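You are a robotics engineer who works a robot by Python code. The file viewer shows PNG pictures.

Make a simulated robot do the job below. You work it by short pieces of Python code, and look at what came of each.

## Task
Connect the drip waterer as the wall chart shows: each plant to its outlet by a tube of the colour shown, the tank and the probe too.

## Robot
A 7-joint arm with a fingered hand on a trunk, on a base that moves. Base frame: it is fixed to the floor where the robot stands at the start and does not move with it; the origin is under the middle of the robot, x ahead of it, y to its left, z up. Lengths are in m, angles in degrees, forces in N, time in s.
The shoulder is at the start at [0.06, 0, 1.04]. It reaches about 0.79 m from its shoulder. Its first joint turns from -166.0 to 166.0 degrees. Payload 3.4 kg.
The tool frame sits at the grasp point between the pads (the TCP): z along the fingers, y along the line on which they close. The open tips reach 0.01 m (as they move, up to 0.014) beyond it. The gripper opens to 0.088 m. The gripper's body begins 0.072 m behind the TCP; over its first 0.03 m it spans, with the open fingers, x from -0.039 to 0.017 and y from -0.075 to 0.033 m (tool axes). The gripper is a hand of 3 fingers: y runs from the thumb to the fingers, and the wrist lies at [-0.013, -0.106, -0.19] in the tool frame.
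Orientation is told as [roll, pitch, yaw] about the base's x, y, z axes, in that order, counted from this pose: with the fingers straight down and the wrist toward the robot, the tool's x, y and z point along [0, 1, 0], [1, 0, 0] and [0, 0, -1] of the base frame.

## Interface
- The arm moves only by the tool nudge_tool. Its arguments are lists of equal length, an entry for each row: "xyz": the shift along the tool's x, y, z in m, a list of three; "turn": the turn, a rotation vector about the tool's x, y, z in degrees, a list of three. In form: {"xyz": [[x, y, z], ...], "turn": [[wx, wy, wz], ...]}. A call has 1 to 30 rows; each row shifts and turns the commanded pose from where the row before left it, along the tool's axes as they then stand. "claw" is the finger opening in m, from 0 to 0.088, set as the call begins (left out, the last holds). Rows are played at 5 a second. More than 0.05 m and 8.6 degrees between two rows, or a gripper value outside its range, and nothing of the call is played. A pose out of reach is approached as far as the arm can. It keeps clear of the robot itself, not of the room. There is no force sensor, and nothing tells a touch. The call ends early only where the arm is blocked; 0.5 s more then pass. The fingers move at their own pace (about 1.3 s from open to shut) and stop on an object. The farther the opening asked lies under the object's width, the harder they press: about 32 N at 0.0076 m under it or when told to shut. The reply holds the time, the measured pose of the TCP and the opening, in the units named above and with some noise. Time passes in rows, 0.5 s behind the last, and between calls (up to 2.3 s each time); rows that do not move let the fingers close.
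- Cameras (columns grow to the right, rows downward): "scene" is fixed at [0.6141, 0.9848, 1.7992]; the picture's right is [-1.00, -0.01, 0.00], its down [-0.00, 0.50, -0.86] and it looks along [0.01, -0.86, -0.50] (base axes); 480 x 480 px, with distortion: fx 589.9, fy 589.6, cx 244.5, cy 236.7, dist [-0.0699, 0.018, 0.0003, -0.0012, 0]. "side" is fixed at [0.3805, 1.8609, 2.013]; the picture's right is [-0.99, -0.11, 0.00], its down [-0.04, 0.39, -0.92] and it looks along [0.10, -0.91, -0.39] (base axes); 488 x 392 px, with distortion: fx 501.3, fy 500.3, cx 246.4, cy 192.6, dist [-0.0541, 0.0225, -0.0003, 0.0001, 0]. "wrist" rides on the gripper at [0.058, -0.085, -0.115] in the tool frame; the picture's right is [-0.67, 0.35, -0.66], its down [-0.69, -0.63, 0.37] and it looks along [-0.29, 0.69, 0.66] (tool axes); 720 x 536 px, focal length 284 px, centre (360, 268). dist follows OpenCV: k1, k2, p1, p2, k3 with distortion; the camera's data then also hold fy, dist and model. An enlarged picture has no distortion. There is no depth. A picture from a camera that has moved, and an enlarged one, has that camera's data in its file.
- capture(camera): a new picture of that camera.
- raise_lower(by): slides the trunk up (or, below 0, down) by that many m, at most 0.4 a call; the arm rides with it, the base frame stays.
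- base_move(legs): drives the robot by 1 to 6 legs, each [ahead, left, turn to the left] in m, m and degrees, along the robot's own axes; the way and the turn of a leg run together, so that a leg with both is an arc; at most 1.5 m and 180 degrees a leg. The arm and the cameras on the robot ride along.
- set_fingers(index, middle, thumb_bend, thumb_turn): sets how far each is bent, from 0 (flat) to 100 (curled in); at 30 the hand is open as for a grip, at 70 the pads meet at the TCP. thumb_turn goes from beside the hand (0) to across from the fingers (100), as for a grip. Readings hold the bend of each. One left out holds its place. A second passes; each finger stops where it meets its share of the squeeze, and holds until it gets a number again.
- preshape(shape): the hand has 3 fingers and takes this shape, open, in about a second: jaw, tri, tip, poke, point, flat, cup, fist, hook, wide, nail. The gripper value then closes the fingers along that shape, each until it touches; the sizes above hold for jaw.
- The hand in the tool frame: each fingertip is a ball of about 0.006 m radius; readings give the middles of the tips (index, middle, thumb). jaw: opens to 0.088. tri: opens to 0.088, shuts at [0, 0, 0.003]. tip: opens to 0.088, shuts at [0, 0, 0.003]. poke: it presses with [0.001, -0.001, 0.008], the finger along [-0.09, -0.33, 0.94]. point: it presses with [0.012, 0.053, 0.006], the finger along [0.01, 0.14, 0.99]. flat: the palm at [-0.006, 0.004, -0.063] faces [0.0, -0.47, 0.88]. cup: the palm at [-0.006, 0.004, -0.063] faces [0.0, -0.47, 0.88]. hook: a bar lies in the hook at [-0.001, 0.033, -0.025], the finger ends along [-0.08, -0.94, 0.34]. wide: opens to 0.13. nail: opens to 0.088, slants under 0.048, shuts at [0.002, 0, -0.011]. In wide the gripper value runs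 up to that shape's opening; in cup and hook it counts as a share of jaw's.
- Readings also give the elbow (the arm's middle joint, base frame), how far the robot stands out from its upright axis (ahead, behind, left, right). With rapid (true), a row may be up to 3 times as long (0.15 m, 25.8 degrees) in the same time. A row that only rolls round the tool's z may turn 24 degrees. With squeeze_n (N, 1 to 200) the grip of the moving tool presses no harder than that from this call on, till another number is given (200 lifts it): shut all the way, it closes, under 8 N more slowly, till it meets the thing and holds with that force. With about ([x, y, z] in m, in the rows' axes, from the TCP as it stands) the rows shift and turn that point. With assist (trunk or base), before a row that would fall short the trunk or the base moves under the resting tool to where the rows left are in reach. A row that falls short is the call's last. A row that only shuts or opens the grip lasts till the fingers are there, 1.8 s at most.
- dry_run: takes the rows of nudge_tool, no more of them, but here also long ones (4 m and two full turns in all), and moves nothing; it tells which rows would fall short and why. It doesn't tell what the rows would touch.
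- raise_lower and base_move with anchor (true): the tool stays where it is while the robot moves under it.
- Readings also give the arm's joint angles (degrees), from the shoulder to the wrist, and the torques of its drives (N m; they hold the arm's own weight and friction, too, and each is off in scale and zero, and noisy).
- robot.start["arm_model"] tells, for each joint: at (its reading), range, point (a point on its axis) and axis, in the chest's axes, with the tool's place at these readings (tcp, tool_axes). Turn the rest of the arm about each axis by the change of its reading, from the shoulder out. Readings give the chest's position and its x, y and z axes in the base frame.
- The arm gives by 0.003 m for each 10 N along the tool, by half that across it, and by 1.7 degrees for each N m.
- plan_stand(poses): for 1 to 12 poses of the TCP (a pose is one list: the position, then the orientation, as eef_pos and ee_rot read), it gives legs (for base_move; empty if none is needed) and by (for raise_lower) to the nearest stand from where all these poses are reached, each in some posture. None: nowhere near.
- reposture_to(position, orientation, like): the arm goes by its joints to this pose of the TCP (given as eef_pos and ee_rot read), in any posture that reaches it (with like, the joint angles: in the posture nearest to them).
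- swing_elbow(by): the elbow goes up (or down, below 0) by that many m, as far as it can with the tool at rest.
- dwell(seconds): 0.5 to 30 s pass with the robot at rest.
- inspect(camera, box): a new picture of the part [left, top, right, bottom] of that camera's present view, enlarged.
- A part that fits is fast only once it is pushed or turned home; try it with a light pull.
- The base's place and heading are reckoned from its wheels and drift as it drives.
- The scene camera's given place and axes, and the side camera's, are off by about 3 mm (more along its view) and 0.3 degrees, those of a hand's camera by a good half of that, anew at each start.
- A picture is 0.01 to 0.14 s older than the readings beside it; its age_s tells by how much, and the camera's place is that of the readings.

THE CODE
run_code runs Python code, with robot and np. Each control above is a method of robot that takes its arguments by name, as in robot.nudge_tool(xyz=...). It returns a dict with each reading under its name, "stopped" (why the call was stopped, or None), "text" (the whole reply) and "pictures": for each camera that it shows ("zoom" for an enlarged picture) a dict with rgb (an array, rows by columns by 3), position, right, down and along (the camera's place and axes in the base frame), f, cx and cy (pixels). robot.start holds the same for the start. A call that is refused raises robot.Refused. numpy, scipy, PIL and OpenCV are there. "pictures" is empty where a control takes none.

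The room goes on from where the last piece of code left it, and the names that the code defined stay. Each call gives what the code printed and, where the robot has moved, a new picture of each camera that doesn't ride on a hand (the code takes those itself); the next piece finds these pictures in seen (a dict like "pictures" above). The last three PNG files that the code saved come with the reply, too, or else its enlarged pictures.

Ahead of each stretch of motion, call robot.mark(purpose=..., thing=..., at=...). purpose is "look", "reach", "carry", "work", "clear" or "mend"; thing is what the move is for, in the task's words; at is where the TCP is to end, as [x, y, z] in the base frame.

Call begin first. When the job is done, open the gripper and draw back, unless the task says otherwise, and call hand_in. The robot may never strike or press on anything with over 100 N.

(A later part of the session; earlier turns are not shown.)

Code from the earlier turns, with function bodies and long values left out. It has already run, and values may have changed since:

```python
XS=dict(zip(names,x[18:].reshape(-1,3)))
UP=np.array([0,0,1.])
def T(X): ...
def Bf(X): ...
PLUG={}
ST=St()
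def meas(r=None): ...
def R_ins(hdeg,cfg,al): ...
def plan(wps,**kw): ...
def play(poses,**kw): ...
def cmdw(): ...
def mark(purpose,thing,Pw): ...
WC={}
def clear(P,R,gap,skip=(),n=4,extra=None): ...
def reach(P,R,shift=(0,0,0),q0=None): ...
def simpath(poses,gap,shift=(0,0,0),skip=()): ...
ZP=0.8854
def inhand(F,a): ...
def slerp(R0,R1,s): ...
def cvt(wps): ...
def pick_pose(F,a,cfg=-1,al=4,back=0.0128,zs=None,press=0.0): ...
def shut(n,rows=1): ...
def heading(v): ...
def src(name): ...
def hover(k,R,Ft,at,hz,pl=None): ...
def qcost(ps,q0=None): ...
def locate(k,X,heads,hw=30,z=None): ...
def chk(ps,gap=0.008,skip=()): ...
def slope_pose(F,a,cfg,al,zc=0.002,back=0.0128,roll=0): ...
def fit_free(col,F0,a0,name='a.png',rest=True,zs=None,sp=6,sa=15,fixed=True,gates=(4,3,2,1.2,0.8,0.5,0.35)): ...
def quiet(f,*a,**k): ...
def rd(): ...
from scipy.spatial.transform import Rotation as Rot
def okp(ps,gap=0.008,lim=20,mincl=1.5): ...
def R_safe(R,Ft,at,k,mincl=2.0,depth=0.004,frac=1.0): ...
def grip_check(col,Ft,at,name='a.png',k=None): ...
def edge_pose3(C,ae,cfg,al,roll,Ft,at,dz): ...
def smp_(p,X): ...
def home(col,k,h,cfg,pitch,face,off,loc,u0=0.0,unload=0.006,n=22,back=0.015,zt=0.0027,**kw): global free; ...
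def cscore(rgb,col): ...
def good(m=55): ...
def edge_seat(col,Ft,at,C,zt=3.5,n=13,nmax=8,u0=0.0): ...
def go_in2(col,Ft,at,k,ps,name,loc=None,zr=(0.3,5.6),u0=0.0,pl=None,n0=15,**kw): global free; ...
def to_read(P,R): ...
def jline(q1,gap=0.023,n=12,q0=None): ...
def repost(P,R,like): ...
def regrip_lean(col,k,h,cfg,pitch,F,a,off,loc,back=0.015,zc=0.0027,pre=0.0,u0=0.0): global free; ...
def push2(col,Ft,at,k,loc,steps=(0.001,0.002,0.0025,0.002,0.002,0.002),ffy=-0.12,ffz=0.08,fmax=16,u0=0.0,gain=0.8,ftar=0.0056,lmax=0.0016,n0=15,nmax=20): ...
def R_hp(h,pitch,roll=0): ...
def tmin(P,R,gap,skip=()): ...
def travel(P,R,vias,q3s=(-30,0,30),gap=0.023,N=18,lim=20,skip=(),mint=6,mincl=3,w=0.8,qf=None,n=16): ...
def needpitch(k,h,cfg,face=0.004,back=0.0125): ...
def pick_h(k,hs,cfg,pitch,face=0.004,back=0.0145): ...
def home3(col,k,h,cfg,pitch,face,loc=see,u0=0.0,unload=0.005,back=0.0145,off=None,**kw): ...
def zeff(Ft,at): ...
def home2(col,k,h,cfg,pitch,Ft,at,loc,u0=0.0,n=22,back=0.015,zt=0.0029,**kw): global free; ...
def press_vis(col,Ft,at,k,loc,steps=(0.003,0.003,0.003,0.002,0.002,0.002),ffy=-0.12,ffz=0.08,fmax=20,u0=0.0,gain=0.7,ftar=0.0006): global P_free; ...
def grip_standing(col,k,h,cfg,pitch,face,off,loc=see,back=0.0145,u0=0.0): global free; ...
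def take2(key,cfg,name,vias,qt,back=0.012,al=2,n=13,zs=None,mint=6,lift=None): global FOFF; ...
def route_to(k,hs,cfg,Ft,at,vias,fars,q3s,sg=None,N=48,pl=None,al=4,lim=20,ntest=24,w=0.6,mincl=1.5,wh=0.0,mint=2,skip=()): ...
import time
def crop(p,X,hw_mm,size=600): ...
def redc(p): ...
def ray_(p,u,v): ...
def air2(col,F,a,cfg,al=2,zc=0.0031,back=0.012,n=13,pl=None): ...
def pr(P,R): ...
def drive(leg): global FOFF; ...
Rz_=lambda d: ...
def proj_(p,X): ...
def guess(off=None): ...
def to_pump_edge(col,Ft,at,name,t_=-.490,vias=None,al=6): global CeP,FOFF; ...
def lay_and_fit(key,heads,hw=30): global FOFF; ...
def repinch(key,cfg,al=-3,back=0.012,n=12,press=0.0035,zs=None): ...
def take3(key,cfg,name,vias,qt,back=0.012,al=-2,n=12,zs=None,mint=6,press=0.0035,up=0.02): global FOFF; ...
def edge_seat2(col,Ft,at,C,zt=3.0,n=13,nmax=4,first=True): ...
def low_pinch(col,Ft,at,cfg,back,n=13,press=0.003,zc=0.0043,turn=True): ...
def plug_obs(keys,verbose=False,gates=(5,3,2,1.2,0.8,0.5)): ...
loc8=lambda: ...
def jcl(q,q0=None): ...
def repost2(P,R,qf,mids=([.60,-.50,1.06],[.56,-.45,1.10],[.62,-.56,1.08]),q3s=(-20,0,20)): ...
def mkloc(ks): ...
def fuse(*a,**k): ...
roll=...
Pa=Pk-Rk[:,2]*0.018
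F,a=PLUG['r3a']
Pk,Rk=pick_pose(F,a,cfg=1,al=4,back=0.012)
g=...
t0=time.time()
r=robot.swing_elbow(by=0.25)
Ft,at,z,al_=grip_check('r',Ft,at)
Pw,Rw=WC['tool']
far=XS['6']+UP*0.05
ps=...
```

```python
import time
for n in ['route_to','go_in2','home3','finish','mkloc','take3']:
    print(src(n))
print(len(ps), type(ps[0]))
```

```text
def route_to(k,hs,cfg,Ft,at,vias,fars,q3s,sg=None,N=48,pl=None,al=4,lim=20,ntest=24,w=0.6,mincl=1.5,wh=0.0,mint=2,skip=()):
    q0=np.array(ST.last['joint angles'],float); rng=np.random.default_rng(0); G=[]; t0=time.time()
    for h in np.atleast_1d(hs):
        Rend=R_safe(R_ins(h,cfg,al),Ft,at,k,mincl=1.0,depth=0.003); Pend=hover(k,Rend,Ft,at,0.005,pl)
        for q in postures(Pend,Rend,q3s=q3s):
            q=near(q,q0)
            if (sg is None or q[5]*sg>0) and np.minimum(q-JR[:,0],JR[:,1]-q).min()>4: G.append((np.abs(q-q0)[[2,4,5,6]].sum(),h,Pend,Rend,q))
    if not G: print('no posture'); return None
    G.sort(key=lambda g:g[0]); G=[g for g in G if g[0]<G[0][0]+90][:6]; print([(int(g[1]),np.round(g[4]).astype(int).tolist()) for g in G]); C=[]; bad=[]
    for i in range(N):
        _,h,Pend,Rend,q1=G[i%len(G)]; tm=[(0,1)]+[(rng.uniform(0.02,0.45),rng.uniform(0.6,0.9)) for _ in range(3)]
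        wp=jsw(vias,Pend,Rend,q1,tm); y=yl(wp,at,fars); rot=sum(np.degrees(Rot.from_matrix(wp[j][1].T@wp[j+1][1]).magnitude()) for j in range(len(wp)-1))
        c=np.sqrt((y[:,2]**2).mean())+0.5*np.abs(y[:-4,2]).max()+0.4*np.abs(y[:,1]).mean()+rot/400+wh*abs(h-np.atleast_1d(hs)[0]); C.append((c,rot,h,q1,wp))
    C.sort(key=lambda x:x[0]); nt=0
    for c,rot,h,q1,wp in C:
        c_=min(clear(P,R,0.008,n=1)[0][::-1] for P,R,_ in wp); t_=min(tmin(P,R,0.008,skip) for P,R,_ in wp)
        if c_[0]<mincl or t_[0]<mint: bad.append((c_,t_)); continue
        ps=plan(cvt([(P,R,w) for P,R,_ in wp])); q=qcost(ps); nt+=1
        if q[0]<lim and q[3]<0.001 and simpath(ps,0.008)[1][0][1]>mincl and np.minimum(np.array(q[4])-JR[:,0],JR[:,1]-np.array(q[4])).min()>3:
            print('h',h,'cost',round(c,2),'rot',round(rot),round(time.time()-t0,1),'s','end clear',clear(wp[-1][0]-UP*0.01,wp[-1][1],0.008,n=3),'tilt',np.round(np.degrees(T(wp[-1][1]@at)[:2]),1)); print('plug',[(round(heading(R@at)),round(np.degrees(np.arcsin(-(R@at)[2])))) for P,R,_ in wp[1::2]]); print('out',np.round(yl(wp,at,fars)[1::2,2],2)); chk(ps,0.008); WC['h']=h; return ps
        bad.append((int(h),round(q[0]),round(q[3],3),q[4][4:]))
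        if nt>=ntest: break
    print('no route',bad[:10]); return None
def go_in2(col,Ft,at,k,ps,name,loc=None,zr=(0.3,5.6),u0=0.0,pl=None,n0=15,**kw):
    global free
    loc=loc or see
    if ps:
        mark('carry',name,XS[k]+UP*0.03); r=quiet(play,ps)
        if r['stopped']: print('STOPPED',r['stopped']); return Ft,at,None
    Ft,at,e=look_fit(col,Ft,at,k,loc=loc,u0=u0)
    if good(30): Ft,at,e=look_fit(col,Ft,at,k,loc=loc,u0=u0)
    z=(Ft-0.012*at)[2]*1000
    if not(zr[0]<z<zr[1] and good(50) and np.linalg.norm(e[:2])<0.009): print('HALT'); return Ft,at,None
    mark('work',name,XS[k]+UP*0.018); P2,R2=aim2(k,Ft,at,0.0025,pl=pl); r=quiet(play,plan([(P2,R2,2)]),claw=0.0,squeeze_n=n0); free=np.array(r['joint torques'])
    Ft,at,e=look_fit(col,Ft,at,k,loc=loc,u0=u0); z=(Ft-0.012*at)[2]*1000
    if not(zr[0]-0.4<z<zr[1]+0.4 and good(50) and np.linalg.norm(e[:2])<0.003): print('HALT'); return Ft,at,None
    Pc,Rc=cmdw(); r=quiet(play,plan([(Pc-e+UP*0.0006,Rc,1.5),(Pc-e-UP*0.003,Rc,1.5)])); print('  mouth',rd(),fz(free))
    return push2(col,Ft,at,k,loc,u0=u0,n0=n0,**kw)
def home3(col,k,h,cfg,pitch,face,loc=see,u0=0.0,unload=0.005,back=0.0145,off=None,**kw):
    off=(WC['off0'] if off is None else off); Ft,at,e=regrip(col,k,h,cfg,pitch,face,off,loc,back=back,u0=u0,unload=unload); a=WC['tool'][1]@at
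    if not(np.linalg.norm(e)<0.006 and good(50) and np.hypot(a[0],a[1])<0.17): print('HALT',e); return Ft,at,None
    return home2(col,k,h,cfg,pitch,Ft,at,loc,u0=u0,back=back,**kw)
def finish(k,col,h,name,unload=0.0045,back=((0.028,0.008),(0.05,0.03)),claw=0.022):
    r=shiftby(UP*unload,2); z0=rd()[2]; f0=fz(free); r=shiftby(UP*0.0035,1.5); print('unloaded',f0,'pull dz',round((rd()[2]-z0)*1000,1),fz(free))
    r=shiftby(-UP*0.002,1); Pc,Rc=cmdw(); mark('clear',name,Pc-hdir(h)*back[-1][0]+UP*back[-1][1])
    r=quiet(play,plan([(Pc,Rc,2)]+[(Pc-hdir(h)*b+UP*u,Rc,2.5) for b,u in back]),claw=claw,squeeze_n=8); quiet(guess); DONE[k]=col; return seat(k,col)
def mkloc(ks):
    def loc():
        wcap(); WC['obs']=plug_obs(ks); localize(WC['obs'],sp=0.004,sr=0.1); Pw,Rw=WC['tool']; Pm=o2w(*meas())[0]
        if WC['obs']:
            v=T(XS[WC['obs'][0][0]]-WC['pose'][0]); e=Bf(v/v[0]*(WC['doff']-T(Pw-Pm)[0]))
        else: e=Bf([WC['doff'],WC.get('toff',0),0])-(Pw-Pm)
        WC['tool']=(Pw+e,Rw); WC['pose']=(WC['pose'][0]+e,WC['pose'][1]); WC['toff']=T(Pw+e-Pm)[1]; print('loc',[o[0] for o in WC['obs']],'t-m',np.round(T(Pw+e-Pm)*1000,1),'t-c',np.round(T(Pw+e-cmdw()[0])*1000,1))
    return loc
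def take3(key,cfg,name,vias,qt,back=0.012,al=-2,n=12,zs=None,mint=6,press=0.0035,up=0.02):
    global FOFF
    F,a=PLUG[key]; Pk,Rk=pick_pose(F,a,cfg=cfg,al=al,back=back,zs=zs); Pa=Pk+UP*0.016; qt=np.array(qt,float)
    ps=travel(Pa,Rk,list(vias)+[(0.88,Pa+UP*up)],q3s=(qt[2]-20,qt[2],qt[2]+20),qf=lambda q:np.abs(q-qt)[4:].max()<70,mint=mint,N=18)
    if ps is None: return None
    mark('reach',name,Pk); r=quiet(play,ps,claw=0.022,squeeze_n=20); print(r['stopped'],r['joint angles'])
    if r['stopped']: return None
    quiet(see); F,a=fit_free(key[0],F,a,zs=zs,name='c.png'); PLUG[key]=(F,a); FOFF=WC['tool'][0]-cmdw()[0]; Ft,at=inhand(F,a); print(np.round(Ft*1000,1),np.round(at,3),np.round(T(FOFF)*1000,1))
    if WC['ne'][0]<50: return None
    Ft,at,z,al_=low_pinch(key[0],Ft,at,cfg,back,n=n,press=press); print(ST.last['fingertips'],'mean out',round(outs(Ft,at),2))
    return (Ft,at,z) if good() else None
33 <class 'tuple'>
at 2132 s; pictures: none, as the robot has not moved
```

```python
for n in ['yl','jsw','outs','R_ins']:
    print(src(n))
print(np.round(T(cmdw()[0]),3), np.round(T(far),3), np.round(at,3), np.round(Ft*1000,1))
Pc,Rc=cmdw(); print('plug heading',heading(Rc@at),'hand z',np.round(T(Rc[:,2]),2),'y',np.round(T(Rc[:,1]),2))
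for p in ps[::3]: print(np.round(T(p[0]),3), np.round(T(p[1]@at),2), np.round(T(p[1][:,2]),2))
from PIL import Image
s=robot.capture(camera='scene')['pictures']['scene']['rgb']; Image.fromarray(s).resize((960,960)).save('a.png')
w=robot.capture(camera='wrist')['pictures']['wrist']['rgb']; Image.fromarray(w).save('b.png')
```

```text
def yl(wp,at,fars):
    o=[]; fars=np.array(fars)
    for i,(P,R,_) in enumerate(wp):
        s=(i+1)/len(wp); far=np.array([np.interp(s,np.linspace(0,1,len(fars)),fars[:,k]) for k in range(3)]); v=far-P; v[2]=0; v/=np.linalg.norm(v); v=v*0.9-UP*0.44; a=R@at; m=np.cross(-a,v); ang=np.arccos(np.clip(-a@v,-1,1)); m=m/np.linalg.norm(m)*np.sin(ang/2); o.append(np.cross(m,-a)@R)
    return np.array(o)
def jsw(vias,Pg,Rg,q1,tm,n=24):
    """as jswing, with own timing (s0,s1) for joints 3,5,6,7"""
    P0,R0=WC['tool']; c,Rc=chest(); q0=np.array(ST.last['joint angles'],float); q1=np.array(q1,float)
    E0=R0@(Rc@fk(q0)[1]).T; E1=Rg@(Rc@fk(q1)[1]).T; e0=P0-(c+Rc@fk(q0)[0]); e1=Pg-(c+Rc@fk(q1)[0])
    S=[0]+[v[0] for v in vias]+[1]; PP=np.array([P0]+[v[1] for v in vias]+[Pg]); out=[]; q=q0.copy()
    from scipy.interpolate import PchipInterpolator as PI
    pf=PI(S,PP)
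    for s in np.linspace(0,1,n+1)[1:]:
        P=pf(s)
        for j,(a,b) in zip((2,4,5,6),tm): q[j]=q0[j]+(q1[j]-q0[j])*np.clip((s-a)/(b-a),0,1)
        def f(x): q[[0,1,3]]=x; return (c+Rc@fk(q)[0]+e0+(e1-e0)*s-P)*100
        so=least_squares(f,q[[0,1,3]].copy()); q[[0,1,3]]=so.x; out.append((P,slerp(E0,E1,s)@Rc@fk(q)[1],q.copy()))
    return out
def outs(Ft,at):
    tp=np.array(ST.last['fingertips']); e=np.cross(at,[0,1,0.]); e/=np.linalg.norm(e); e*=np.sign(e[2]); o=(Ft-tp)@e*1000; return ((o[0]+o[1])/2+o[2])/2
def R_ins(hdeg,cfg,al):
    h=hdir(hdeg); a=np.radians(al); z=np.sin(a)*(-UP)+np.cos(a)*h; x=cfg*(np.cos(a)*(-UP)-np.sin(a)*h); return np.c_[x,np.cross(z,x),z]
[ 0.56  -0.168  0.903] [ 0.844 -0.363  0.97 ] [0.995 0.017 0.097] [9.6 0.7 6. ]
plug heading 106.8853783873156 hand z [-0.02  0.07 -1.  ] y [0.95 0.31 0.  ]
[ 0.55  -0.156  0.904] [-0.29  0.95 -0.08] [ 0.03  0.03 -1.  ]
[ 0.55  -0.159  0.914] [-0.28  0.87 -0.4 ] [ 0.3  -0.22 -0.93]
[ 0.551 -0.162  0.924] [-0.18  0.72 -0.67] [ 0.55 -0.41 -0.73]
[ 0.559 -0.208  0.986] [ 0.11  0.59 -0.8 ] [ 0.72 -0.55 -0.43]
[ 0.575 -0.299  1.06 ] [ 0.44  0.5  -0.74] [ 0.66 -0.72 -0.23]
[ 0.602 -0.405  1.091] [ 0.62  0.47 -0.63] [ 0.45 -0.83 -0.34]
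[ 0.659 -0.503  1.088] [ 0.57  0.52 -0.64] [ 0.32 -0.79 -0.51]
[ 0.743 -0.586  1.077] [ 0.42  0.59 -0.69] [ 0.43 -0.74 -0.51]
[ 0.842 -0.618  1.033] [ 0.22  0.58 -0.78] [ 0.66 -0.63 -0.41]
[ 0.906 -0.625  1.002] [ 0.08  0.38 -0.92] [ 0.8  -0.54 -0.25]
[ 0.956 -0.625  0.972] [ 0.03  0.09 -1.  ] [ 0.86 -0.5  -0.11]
at 2132 s; pictures: a.png, b.png
```

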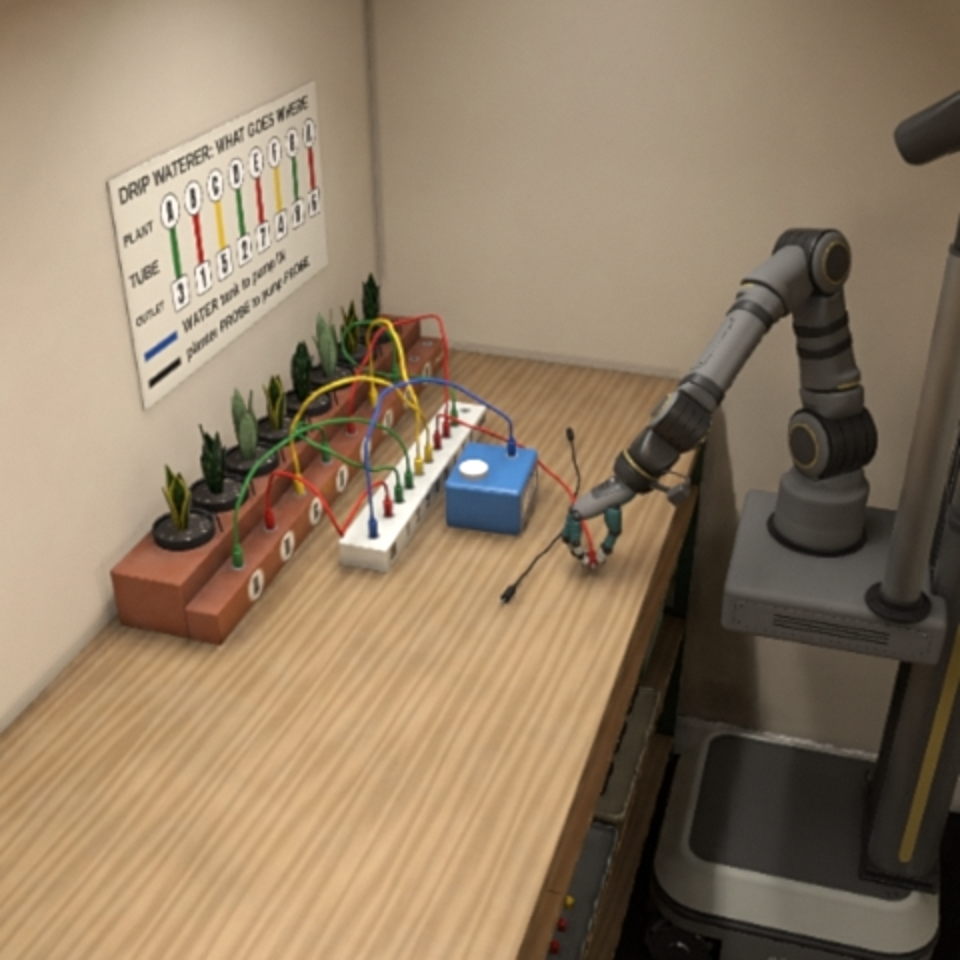

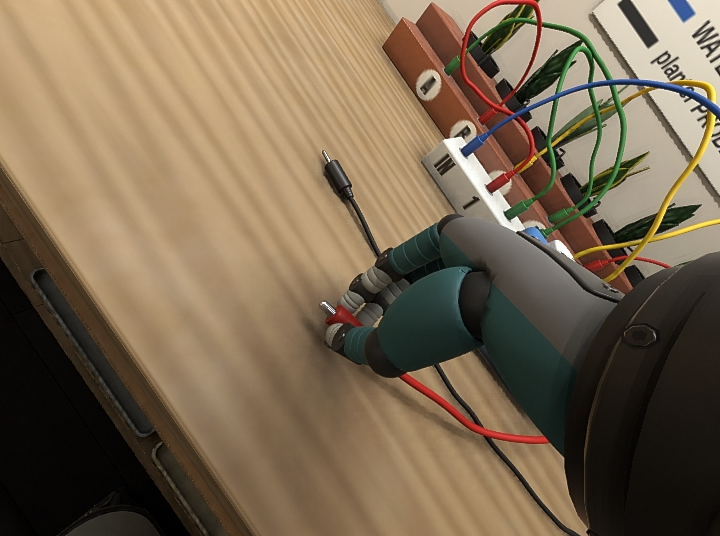

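```python
Pc,Rc=cmdw(); 
def RZ(a): return Rot.from_rotvec(np.radians(a)*UP).as_matrix()
for dy,end in [(0,(.64,-.46)),(15,(.64,-.46)),(30,(.64,-.46)),(15,(.66,-.56)),(30,(.68,-.58))]:
    wp=[(Bf([.58,-.30,.908]),RZ(dy*0.45)@Rc,5),(Bf([end[0],end[1],.91]),RZ(dy)@Rc,5)]
    p1=plan(wp); print(dy,end,len(p1),qcost(p1), simpath(p1,0.008)[1][0])
```

```text
0 (0.64, -0.46) 12 (np.float64(7.855306110073521), np.float64(236.9567476975709), np.float64(34.1), 3.839201210853268e-05, [97, 64, 108, 131, 110, -49, -155]) ('mtip-table', 14.2)
15 (0.64, -0.46) 12 (np.float64(10.0052464025743), np.float64(286.24784934057345), np.float64(34.1), 0.004644848500704347, [90, 80, 109, 125, 109, -62, -172]) ('arm-rwall', 6.0)
30 (0.64, -0.46) 12 (np.float64(20.268208400059024), np.float64(396.07598165742263), np.float64(34.1), 0.04699679208999073, [71, 113, 125, 119, 93, -94, -172]) ('arm-rwall', 9.2)
15 (0.66, -0.56) 13 (np.float64(17.38099780304354), np.float64(405.41590591134366), np.float64(34.1), 0.055722944588685194, [81, 110, 124, 110, 92, -92, -172]) ('arm-rwall', 2.4)
30 (0.68, -0.58) 14 (np.float64(19.63937171632402), np.float64(441.1838671792726), np.float64(34.1), 0.126119297161184, [68, 112, 134, 94, 91, -103, -172]) ('arm-rwall', 10.6)
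at 2132 s; pictures: none, as the robot has not moved
```

```python
quiet(guess)
vias=[(0.14,Bf([.585,-.28,.912])),(0.32,Bf([.615,-.40,.95])),(0.58,Bf([.72,-.57,1.04])),(0.85,Bf([.90,-.63,1.0]))]
fars=[Bf([.66,-.40,.9]),Bf([.72,-.45,.9]),far,far,far]
ps2=route_to('H',[-30,-35],1,Ft,at,vias,fars,q3s=(0,20,40),sg=-1,al=5,N=60)
if ps2:
    for p in ps2[::3]: print(np.round(T(p[0]),3), np.round(T(p[1]@at),2), np.round(T(p[1][:,2]),2))
```

```text
[(-35, [41, 60, 40, 66, -47, -19, -79]), (-35, [30, 55, 20, 66, -47, -26, -63]), (-30, [42, 62, 40, 63, -69, -21, -58]), (-35, [19, 53, 0, 66, -43, -31, -51]), (-30, [32, 56, 20, 63, -62, -28, -50]), (-30, [21, 55, 0, 63, -54, -35, -42])]
h -30 cost 1.37 rot 119 32.1 s end clear [('index-ledge', 2.1), ('itip-ledge', 3.3), ('cam-table', 4.6)] tilt [ 0. -0.]
plug [(100, 45), (90, 47), (78, 46), (67, 42), (63, 54), (62, 66), (76, 75), (110, 79), (-173, 84), (132, 85), (114, 87), (-59, 90)]
out [ 0.59  0.64  0.65  0.57  0.21 -0.25 -0.36 -0.33 -0.35 -0.53 -0.64 -0.7 ]
qcost (np.float64(18.23989005811184), np.float64(768.9633441980234), np.float64(0.7141032148251641), 9.050928303299972e-05, [55, 83, 81, 63, -3, -1, -164])
sim (27, [('mid-box', 10.9), ('mid-pots', 11.8), ('mtip-box', 11.8), ('index-ledge', 12.4), ('mtip-table', 14.6)], [55, 83, 81, 63, -3, -1, -164], 0.0001)
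tubes {'g3': ('mid', 222.3), 'y1': ('index', 203.1), 'g1': ('mid', 231.7), 'b1': ('mid', 81.8), 'y2': ('mid', 126.7), 'r2': ('mid', 152.4), 'g2': ('mid', 35.1)}
[ 0.551 -0.158  0.903] [-0.28  0.96 -0.08] [ 0.02  0.02 -1.  ]
[ 0.554 -0.175  0.904] [-0.26  0.87 -0.41] [ 0.27 -0.25 -0.93]
[ 0.562 -0.21   0.906] [-0.14  0.72 -0.68] [ 0.47 -0.48 -0.74]
[ 0.588 -0.323  0.927] [ 0.11  0.68 -0.72] [ 0.38 -0.63 -0.67]
[ 0.619 -0.427  0.971] [ 0.3   0.61 -0.73] [ 0.33 -0.73 -0.6 ]
[ 0.668 -0.511  1.023] [ 0.2   0.36 -0.91] [ 0.44 -0.83 -0.34]
[ 0.731 -0.574  1.038] [-0.01  0.21 -0.98] [ 0.62 -0.73 -0.26]
[ 0.805 -0.602  1.024] [-0.11  0.02 -0.99] [ 0.82 -0.54 -0.19]
[ 0.917 -0.623  0.986] [-0.02  0.05 -1.  ] [ 0.86 -0.5  -0.14]
at 2132 s; pictures: none, as the robot has not moved
```

```python
Pc,Rc=cmdw()
for dy,end in [(-25,(.62,-.45)),(-40,(.62,-.47)),(-45,(.64,-.52)),(-55,(.64,-.56))]:
    wp=[(Bf([.585,-.30,.908]),RZ(dy*0.35)@Rc,5),(Bf([end[0],end[1],.912]),RZ(dy)@Rc,5)]
    p1=plan(wp); print(dy,end,len(p1),qcost(p1), simpath(p1,0.008)[1][:2])
print(qcost(ps))
```

```text
-25 (0.62, -0.45) 12 (np.float64(7.766826341771669), np.float64(180.97990196451303), np.float64(34.1), 8.334044255325205e-05, [103, 50, 116, 140, 102, -50, -116]) [('mtip-table', 14.2), ('mid-table', 19.1)]
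-40 (0.62, -0.47) 12 (np.float64(7.722606128698615), np.float64(174.24612939302068), np.float64(34.1), 7.4767197764468e-05, [104, 45, 118, 140, 100, -54, -100]) [('mtip-table', 14.2), ('mid-table', 19.1)]
-45 (0.64, -0.52) 12 (np.float64(7.978505083509518), np.float64(191.50256935562652), np.float64(34.1), 8.303111263505281e-05, [105, 45, 111, 134, 99, -53, -103]) [('mtip-table', 14.2), ('mid-table', 19.1)]
-55 (0.64, -0.56) 13 (np.float64(7.892044956563119), np.float64(204.87618491914236), np.float64(34.1), 7.688875900520805e-05, [107, 44, 108, 132, 98, -55, -98]) [('mtip-table', 14.2), ('mid-table', 19.1)]
(np.float64(19.64354237733875), np.float64(788.364947127089), np.float64(28.238451334993382), 9.472908245817402e-05, [31, 57, 20, 63, -61, -28, -50])
at 2132 s; pictures: none, as the robot has not moved
```

```python
s_=src('route_to').replace('def route_to(','def route_late(').replace('tm=[(0,1)]+[(rng.uniform(0.02,0.45),rng.uniform(0.6,0.9)) for _ in range(3)]','tm=[(rng.uniform(0.0,0.3),1)]+[(rng.uniform(0.28,0.5),rng.uniform(0.7,0.92)) for _ in range(3)]')
exec(s_)
vias=[(0.15,Bf([.585,-.30,.912])),(0.32,Bf([.62,-.46,.92])),(0.6,Bf([.72,-.58,1.02])),(0.85,Bf([.90,-.63,1.0]))]
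fars=[Bf([.68,-.40,.9]),Bf([.76,-.42,.9]),far,far,far]
ps2=route_late('H',[-30],1,Ft,at,vias,fars,q3s=(0,20),sg=-1,al=5,N=40,lim=24,ntest=8)
if ps2:
    for p in ps2[::3]: print(np.round(T(p[0]),3), np.round(T(p[1]@at),2), np.round(T(p[1][:,2]),2))
```

```text
[(-30, [32, 56, 20, 63, -62, -28, -50]), (-30, [21, 55, 0, 63, -54, -35, -42])]
h -30 cost 1.87 rot 182 17.1 s end clear [('index-ledge', 2.1), ('itip-ledge', 3.3), ('cam-table', 4.6)] tilt [-0. -0.]
plug [(99, 47), (88, 49), (74, 45), (62, 36), (48, 22), (48, 22), (56, 33), (66, 41), (77, 48), (85, 61), (111, 87), (-137, 90)]
out [ 0.63  0.65  0.52  0.27  0.77  0.88 -0.91 -0.86 -0.87 -0.81 -0.64 -0.7 ]
qcost (np.float64(12.449693608143473), np.float64(764.5626291031452), np.float64(0.8812612355105831), 7.272101656553815e-05, [54, 82, 80, 63, -33, -1, -133])
sim (34, [('mid-box', 10.9), ('mid-pots', 11.8), ('mtip-box', 11.8), ('index-ledge', 12.4), ('mtip-table', 14.7)], [54, 82, 80, 63, -33, -1, -133], 0.0001)
tubes {'g3': ('mid', 226.4), 'y1': ('mid', 208.7), 'g1': ('mid', 235.8), 'b1': ('mid', 90.1), 'y2': ('mid', 126.7), 'r2': ('index', 149.0), 'g2': ('mid', 35.1)}
[ 0.55  -0.158  0.903] [-0.29  0.95 -0.08] [ 0.02  0.02 -1.  ]
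[ 0.553 -0.174  0.904] [-0.27  0.87 -0.41] [ 0.27 -0.25 -0.93]
[ 0.558 -0.197  0.906] [-0.16  0.71 -0.69] [ 0.49 -0.47 -0.73]
[ 0.579 -0.31   0.914] [ 0.05  0.66 -0.75] [ 0.39 -0.64 -0.66]
[ 0.601 -0.417  0.918] [ 0.28  0.69 -0.67] [ 0.16 -0.65 -0.75]
[ 0.623 -0.482  0.937] [ 0.54  0.7  -0.46] [ 0.1  -0.51 -0.85]
[ 0.662 -0.53   0.991] [ 0.63  0.68 -0.37] [ 0.23 -0.52 -0.82]
[ 0.709 -0.567  1.02 ] [ 0.44  0.69 -0.58] [ 0.37 -0.65 -0.66]
[ 0.791 -0.599  1.015] [ 0.2   0.67 -0.72] [ 0.56 -0.62 -0.55]
[ 0.869 -0.615  1.004] [ 0.06  0.5  -0.87] [ 0.74 -0.56 -0.38]
[ 0.91  -0.622  0.991] [-0.01  0.18 -0.98] [ 0.83 -0.52 -0.2 ]
[ 0.963 -0.626  0.955] [ 0. -0. -1.] [ 0.86 -0.51 -0.09]
at 2132 s; pictures: none, as the robot has not moved
```

```python
Pc,Rc=cmdw(); Rend=R_safe(R_ins(-30,1,5),Ft,at,'H',mincl=1.0,depth=0.003); Pend=hover('H',Rend,Ft,at,0.005,None)
def Rhp(hd,p): # plug heading, pitch down
    return RZ(hd-heading(Rc@at))@Rc@Rot.from_rotvec(np.radians([0,-p,0])).as_matrix()
print(np.round(T(Rhp(150,85)@at),2),np.round(T(Rhp(150,85)[:,2]),2))
res=[]
for (h1,h2,p2,h3,p3) in [(70,70,45,110,80),(70,80,60,120,85),(80,100,50,130,85),(90,120,60,140,85),(70,60,70,100,95),(80,80,90,120,100),(70,90,30,140,60),(90,130,30,160,70)]:
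    wp=[(Bf([.585,-.30,.908]),Rhp(107+(h1-107)*.35,0),5),(Bf([.62,-.46,.912]),Rhp(h1,0),5),(Bf([.68,-.56,.96]),Rhp(h2,p2),5),(Bf([.80,-.61,1.02]),Rhp(h3,p3),5),(Bf([.92,-.63,.99]),slerp(Rhp(h3,p3),Rend,.8),5),(Pend,Rend,3)]
    p1=plan(cvt(wp)); q=qcost(p1); print((h1,h2,p2,h3,p3),len(p1),np.round(q[:4],3),q[4]); res.append(p1)
```

```text
[-0.04  0.05 -1.  ] [ 0.86 -0.48 -0.16]
(70, 70, 45, 110, 80) 33 [ 11.567 723.353   0.822   0.   ] [54, 82, 80, 63, -28, -1, -139]
(70, 80, 60, 120, 85) 34 [ 11.693 744.057   0.904   0.   ] [54, 82, 80, 63, -35, -1, -131]
(80, 100, 50, 130, 85) 33 [ 11.163 646.277   0.756   0.   ] [55, 83, 80, 63, -18, -1, -148]
(90, 120, 60, 140, 85) 33 [  9.299 616.484   0.712   0.   ] [55, 83, 81, 63, -3, -1, -164]
(70, 60, 70, 100, 95) 35 [ 16.189 951.637   1.451   0.   ] [54, 81, 78, 63, -58, -1, -107]
(80, 80, 90, 120, 100) 37 [ 18.623 967.948   4.893   0.   ] [53, 77, 72, 64, -76, -5, -82]
(70, 90, 30, 140, 60) 32 [ 26.844 720.73    0.709   0.147] [55, 83, 81, 63, 5, -1, -172]
(90, 130, 30, 160, 70) 33 [ 66.96  699.386   0.709   0.303] [55, 83, 81, 63, 5, -1, -172]
at 2132 s; pictures: none, as the robot has not moved
```

```python
R1=Rhp(72,0); R2=Rhp(85,55); R3=Rhp(122,85); R0_=Rhp(95,0)
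mark('carry','red plug into plant H',XS['H']+UP*0.03)
r=quiet(play,plan(cvt([(Bf([.585,-.30,.908]),R0_,5),(Bf([.62,-.46,.912]),R1,5)]))); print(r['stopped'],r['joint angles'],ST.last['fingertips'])
quiet(guess); print(src('grip_check'))
w=robot.capture(camera='wrist')['pictures']['wrist']['rgb']; Image.fromarray(w).save('b.png')
```

```text
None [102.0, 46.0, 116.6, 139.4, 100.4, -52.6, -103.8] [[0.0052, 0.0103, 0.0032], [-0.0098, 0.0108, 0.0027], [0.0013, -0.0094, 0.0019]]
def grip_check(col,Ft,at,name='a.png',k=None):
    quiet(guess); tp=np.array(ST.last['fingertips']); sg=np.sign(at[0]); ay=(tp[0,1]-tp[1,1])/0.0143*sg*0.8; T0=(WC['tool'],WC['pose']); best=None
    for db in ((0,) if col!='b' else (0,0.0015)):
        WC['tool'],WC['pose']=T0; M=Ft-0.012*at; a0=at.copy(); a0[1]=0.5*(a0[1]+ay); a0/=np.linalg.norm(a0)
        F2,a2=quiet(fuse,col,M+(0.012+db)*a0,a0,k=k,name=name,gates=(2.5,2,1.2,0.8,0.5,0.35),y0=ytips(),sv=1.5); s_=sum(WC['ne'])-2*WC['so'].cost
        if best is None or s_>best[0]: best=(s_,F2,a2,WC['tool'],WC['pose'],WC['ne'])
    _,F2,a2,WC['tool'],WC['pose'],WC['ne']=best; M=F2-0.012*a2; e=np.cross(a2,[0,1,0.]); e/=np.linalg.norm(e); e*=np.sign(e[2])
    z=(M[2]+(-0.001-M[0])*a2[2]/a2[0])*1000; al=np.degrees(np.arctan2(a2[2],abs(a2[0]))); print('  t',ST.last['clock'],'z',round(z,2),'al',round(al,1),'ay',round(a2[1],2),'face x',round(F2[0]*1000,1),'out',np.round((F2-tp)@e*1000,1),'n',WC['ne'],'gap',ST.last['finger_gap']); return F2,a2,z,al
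at 2135 s; pictures: scene, side, b.png
```

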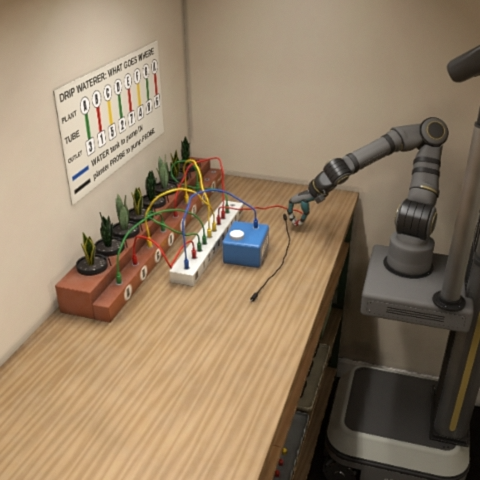

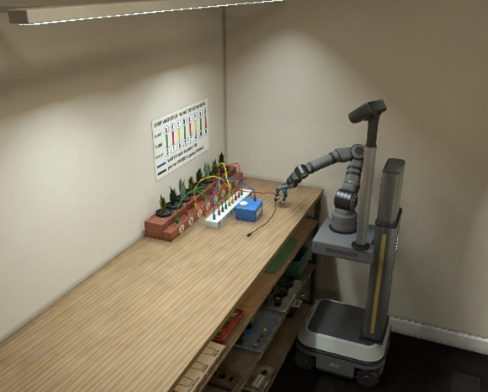

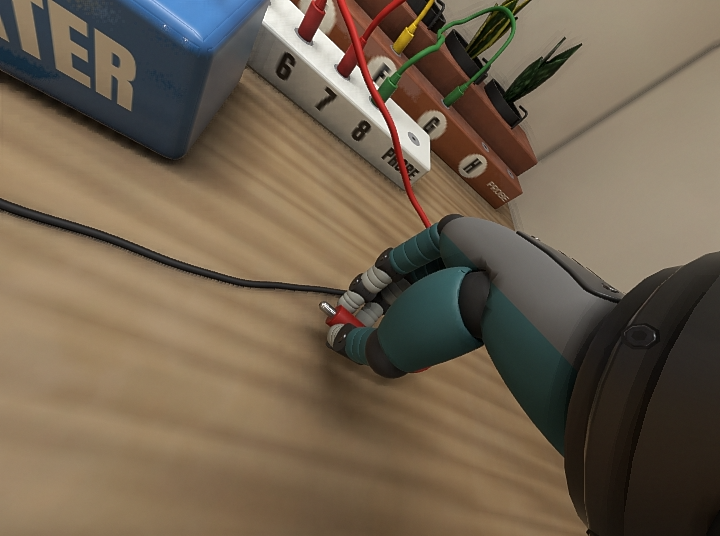

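```python
Pv=Bf([.93,-.63,.985])
p1=plan(cvt([(Bf([.665,-.55,.955]),R2,5),(Bf([.79,-.61,1.015]),R3,5),(Pv,slerp(R3,Rend,.9),5)])); print(qcost(p1)); chk(p1,0.008)
r=quiet(play,p1); print(r['stopped'],r['joint angles'],ST.last['fingertips'],ST.last['elbow'] if 'elbow' in ST.last else None)
w=robot.capture(camera='wrist')['pictures']['wrist']['rgb']; Image.fromarray(w).save('b.png')
```

```text
(np.float64(11.987748630642006), np.float64(448.4700795232584), np.float64(12.187827221221346), 6.118388389879214e-05, [63, 66, 71, 83, -21, -12, -128])
qcost (np.float64(11.987748630642006), np.float64(448.4700795232584), np.float64(12.187827221221346), 6.118388389879214e-05, [63, 66, 71, 83, -21, -12, -128])
sim (20, [('mtip-table', 26.9), ('mid-table', 31.9), ('cam-table', 45.1), ('itip-ledge', 48.6), ('index-ledge', 49.5)], [63, 66, 71, 83, -21, -12, -128], 0.0001)
tubes {'g3': ('palm', 271.0), 'y1': ('palm', 205.8), 'g1': ('palm', 309.7), 'b1': ('wrist', 138.0), 'y2': ('mid', 135.8), 'r2': ('palm', 134.8), 'g2': ('mid', 54.0)}
None [62.7, 66.2, 70.9, 82.4, -21.3, -11.7, -127.5] [[0.0037, -0.0005, 0.0034], [-0.0087, -0.0027, 0.0029], [-0.0032, -0.0021, 0.0033]] [0.1988, -0.7216, 1.0754]
at 2140 s; pictures: scene, side, b.png
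```

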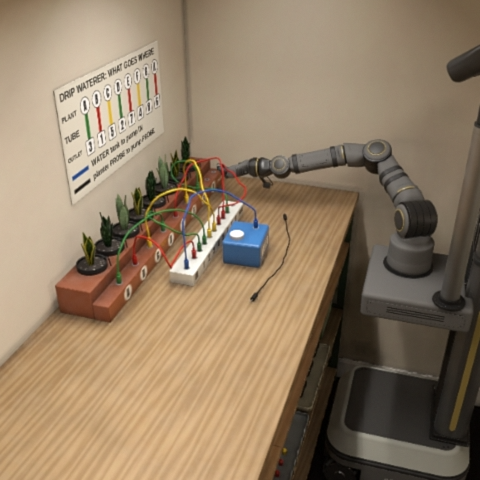

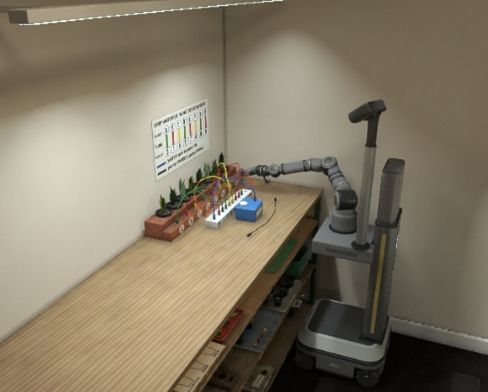

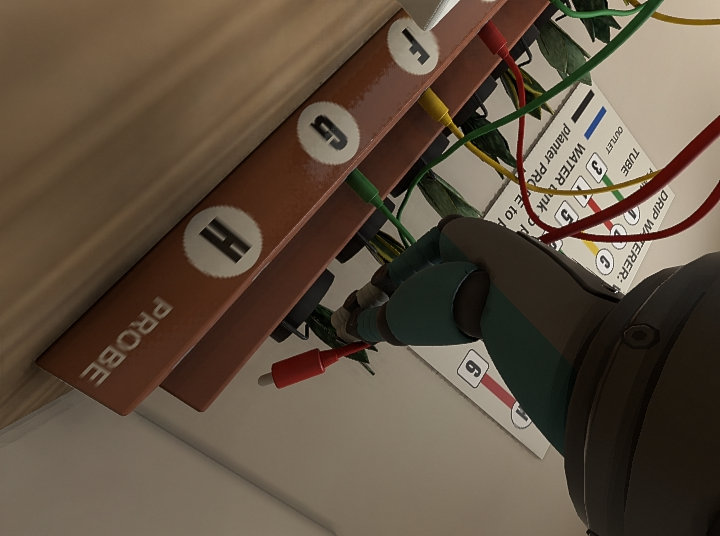

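```python
for n in ['air2','lay_and_fit','repinch','low_pinch','fit_free','locate','two']:
    print(src(n))
z=robot.inspect(camera='wrist',box=[230,270,430,420])['pictures']['zoom']['rgb']; Image.fromarray(z).save('a.png')
z=robot.inspect(camera='scene',box=[180,130,300,230])['pictures']['zoom']['rgb']; Image.fromarray(z).save('b.png')
z=robot.inspect(camera='side',box=[210,140,300,215])['pictures']['zoom']['rgb']; Image.fromarray(z).save('c.png')
```

```text
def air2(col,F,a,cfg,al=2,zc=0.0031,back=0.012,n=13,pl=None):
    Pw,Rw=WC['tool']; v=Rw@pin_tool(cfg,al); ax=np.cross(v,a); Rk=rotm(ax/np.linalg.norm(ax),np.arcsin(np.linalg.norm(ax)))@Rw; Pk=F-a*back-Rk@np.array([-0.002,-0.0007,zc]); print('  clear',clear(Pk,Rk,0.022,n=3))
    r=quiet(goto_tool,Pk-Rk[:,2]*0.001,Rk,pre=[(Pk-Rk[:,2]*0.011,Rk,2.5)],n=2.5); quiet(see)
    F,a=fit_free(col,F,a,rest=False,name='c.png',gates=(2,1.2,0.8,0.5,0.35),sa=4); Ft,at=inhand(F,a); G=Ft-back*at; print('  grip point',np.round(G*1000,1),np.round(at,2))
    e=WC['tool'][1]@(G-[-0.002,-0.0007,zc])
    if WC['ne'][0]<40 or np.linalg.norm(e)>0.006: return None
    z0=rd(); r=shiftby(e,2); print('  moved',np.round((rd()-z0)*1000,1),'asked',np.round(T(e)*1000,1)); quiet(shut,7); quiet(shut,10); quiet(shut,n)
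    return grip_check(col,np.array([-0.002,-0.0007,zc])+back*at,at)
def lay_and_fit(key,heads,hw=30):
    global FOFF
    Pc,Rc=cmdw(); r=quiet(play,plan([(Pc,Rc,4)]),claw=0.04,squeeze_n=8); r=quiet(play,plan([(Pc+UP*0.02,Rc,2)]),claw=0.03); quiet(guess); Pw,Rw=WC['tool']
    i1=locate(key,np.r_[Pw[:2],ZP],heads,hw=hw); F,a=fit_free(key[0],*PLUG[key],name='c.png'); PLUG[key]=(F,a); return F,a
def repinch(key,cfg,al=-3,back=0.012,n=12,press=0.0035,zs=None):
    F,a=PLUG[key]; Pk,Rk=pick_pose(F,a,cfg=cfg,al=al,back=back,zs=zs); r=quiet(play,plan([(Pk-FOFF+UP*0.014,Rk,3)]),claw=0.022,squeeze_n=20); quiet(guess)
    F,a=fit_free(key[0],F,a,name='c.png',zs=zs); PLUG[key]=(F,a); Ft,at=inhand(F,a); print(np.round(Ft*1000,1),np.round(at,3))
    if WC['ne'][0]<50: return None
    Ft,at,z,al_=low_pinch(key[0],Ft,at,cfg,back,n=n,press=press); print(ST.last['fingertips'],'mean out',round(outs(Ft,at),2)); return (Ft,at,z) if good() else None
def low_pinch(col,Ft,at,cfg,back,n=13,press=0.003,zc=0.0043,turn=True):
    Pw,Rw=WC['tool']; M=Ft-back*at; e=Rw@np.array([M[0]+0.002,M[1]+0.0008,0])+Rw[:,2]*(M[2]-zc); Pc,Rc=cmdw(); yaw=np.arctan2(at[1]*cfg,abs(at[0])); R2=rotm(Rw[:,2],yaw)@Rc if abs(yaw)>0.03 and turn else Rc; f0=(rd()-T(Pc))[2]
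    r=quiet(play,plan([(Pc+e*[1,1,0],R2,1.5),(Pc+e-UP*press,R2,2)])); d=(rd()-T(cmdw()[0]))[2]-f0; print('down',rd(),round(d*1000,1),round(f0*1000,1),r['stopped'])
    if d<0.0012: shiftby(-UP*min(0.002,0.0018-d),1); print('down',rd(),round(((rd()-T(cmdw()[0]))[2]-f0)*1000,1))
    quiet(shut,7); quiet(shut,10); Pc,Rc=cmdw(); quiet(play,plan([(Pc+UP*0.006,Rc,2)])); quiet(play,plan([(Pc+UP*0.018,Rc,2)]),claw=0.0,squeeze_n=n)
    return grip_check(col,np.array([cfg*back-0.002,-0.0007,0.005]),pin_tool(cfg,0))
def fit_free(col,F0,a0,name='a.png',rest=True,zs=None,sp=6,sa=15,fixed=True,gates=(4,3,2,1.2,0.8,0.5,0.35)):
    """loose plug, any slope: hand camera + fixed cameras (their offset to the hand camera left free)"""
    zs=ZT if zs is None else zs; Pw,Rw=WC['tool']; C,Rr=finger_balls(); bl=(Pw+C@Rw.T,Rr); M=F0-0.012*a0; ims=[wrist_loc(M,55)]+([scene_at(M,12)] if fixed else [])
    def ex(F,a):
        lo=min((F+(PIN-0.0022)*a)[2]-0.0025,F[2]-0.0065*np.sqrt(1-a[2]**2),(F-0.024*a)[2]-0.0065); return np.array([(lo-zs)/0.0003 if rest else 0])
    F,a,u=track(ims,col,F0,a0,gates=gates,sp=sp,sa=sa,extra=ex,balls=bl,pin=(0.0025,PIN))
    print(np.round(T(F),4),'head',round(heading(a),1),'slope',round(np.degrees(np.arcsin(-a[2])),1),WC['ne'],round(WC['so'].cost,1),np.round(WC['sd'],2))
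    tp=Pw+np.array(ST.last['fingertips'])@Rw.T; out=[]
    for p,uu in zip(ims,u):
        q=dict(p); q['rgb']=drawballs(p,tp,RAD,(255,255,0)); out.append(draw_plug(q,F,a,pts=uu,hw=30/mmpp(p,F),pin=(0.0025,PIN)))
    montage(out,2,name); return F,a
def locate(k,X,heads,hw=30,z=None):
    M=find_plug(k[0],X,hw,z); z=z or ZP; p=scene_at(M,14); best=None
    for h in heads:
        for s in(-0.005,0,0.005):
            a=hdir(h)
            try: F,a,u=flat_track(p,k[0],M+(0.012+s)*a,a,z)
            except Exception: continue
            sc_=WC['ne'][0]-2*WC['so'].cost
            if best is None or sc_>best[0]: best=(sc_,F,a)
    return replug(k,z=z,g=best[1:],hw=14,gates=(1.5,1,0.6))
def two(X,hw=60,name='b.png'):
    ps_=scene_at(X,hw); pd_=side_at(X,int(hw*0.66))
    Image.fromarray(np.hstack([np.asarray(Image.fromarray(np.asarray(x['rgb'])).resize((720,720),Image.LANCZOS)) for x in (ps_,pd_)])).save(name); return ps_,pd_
at 2140 s; pictures: a.png, b.png, c.png
```

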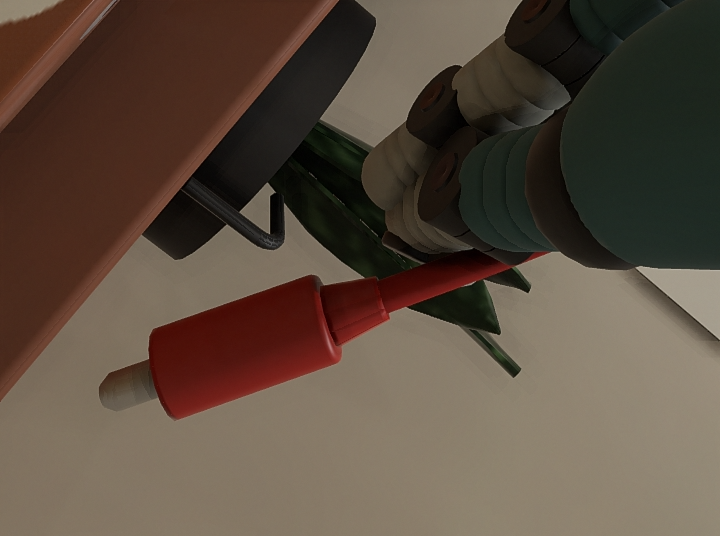

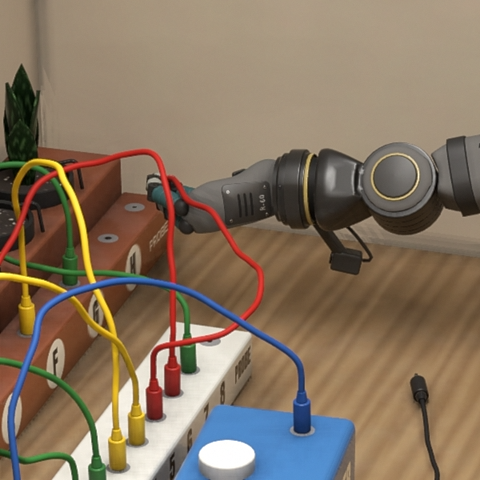

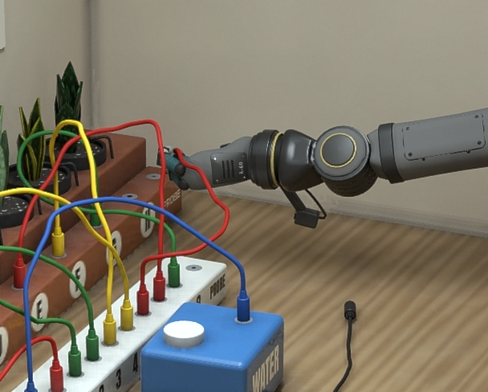

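```python
quiet(guess); Pw,Rw=WC['tool']
pw=robot.capture(camera='wrist')['pictures']['wrist']
def ray(p,u,v): d=np.array(p['along'])+np.array(p['right'])*(u-p['cx'])/p['f']+np.array(p['down'])*(v-p['cy'])/p['f']; return d
# body ends in the wrist picture, depth from the body's width
sc=200/720
f_px=(230+163*sc,270+373*sc); t_px=(230+328*sc,270+318*sc)
for nm,px,wd in (('face',f_px,92*sc),('tail',t_px,88*sc)):
    d=ray(pw,*px); X=np.array(pw['position'])+d*(0.013*pw['f']/wd*np.sqrt(1+0.0)); X=Pw+Rw@(meas()[1].T@(X-meas()[0])); print(nm,np.round(T(X),4),np.round(Rw.T@(X-Pw)*1000,1)); globals()['X'+nm]=X
a0=Xface-Xtail; a0/=np.linalg.norm(a0); print(np.round(T(a0),2))
F,a=fit_free('r',Xface,a0,rest=False,fixed=False,sa=30,sp=10,name='c.png'); print(np.round(inhand(F,a)[0]*1000,1),np.round(inhand(F,a)[1],2), np.round(T(Pw),3))
```

```text
face [ 0.9338 -0.6725  0.9734] [  9.1 -33.5  27.4]
tail [ 0.9334 -0.653   0.9875] [ -4.  -17.5  15. ]
[ 0.02 -0.81 -0.59]
[ 0.9362 -0.6741  0.9718] head -74.0 slope 29.8 [205] 8.8 [0.39 0.23 0.1  0.85 0.47]
[ 10.4 -33.6  30.4] [ 0.43 -0.57  0.7 ] [ 0.93  -0.63   0.985]
at 2140 s; pictures: c.png
```

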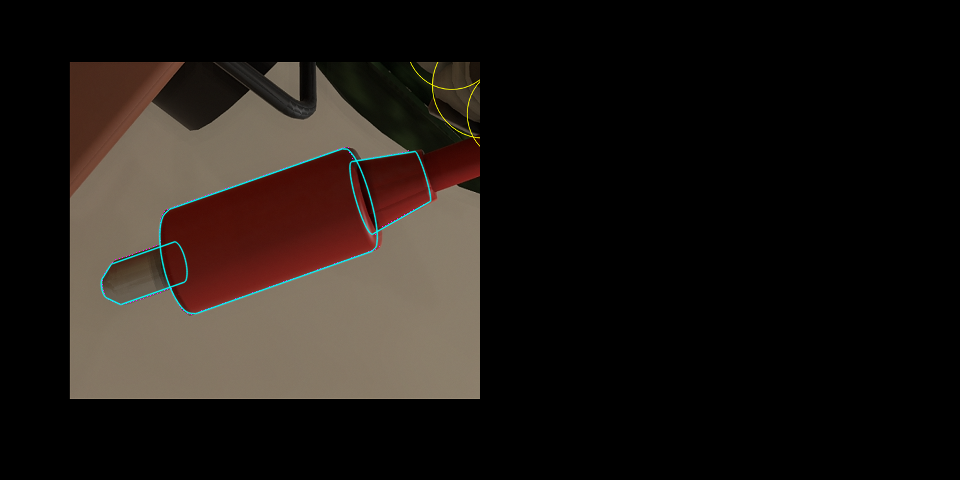

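```python
for n in ['edge_seat2','edge_pose3','to_pump_edge','travel']:
    print(src(n))
for hd,P in [(105,(.78,-.60)),(90,(.78,-.60)),(75,(.78,-.60))]:
    p1=plan(cvt([(Bf([.84,-.615,.965]),Rhp(118,62),5),(Bf([P[0]+.01,P[1],.935]),Rhp((hd+118)/2,30),5),(Bf([P[0],P[1]+.01,.935]),Rhp(hd,0),5)])); print(hd,qcost(p1),simpath(p1,0.008)[1][:2])
```

```text
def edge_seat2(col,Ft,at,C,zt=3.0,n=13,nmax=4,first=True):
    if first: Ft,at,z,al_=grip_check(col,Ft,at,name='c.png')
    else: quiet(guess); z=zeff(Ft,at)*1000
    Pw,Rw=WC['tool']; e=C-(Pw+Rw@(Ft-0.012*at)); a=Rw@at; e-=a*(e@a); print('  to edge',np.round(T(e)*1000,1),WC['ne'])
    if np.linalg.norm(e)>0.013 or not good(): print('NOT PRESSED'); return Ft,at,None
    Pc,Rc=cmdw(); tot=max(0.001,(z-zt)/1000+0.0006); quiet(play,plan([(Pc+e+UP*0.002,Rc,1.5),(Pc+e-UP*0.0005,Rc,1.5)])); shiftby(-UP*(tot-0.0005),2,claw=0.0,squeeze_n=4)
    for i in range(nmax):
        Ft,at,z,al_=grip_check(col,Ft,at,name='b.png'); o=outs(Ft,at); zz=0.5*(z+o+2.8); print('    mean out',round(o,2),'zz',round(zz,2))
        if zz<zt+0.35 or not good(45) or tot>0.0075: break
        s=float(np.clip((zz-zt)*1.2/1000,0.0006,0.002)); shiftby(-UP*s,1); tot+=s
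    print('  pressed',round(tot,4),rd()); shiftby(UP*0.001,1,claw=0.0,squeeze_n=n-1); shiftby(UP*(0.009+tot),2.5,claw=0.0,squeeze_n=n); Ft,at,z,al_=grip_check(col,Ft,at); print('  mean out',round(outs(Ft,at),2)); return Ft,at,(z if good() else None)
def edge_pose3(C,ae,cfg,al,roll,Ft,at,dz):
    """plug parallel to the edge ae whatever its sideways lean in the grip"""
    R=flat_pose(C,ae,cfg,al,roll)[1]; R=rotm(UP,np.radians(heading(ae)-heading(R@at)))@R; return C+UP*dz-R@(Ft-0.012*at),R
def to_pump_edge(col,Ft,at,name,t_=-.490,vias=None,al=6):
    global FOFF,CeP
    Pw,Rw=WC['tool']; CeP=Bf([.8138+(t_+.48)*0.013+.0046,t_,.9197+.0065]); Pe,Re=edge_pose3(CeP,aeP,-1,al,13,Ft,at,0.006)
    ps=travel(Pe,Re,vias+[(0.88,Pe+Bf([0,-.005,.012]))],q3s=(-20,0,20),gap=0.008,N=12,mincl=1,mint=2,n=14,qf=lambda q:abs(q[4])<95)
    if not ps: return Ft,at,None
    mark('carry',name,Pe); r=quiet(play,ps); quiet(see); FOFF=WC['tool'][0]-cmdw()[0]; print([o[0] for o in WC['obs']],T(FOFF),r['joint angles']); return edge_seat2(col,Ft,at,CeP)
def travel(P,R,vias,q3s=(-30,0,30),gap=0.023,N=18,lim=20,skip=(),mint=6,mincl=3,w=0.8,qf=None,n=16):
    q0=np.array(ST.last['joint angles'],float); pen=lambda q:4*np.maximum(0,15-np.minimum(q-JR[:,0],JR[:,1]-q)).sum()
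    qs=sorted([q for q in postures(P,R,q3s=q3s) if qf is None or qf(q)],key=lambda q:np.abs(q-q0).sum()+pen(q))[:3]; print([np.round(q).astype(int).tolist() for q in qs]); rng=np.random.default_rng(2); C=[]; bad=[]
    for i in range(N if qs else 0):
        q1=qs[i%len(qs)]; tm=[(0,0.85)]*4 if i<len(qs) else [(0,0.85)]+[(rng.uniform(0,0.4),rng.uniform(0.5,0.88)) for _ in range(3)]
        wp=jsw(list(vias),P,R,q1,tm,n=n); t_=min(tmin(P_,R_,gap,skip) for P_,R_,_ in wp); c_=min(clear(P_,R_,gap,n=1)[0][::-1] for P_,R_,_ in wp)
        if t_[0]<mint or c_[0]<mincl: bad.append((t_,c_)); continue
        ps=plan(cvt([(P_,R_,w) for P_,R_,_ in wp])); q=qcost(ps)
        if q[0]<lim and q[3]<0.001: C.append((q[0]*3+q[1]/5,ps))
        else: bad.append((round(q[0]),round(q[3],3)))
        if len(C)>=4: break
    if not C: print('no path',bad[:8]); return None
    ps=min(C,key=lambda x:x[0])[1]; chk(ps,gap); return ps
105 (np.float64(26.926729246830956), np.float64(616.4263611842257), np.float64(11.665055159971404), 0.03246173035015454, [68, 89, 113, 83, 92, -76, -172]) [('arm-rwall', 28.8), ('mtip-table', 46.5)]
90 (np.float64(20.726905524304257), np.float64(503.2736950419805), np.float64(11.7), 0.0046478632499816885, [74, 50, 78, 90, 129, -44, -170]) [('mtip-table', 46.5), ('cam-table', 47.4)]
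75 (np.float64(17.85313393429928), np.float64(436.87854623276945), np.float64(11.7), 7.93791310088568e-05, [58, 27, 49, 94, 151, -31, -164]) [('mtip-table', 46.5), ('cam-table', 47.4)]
at 2140 s; pictures: none, as the robot has not moved
```

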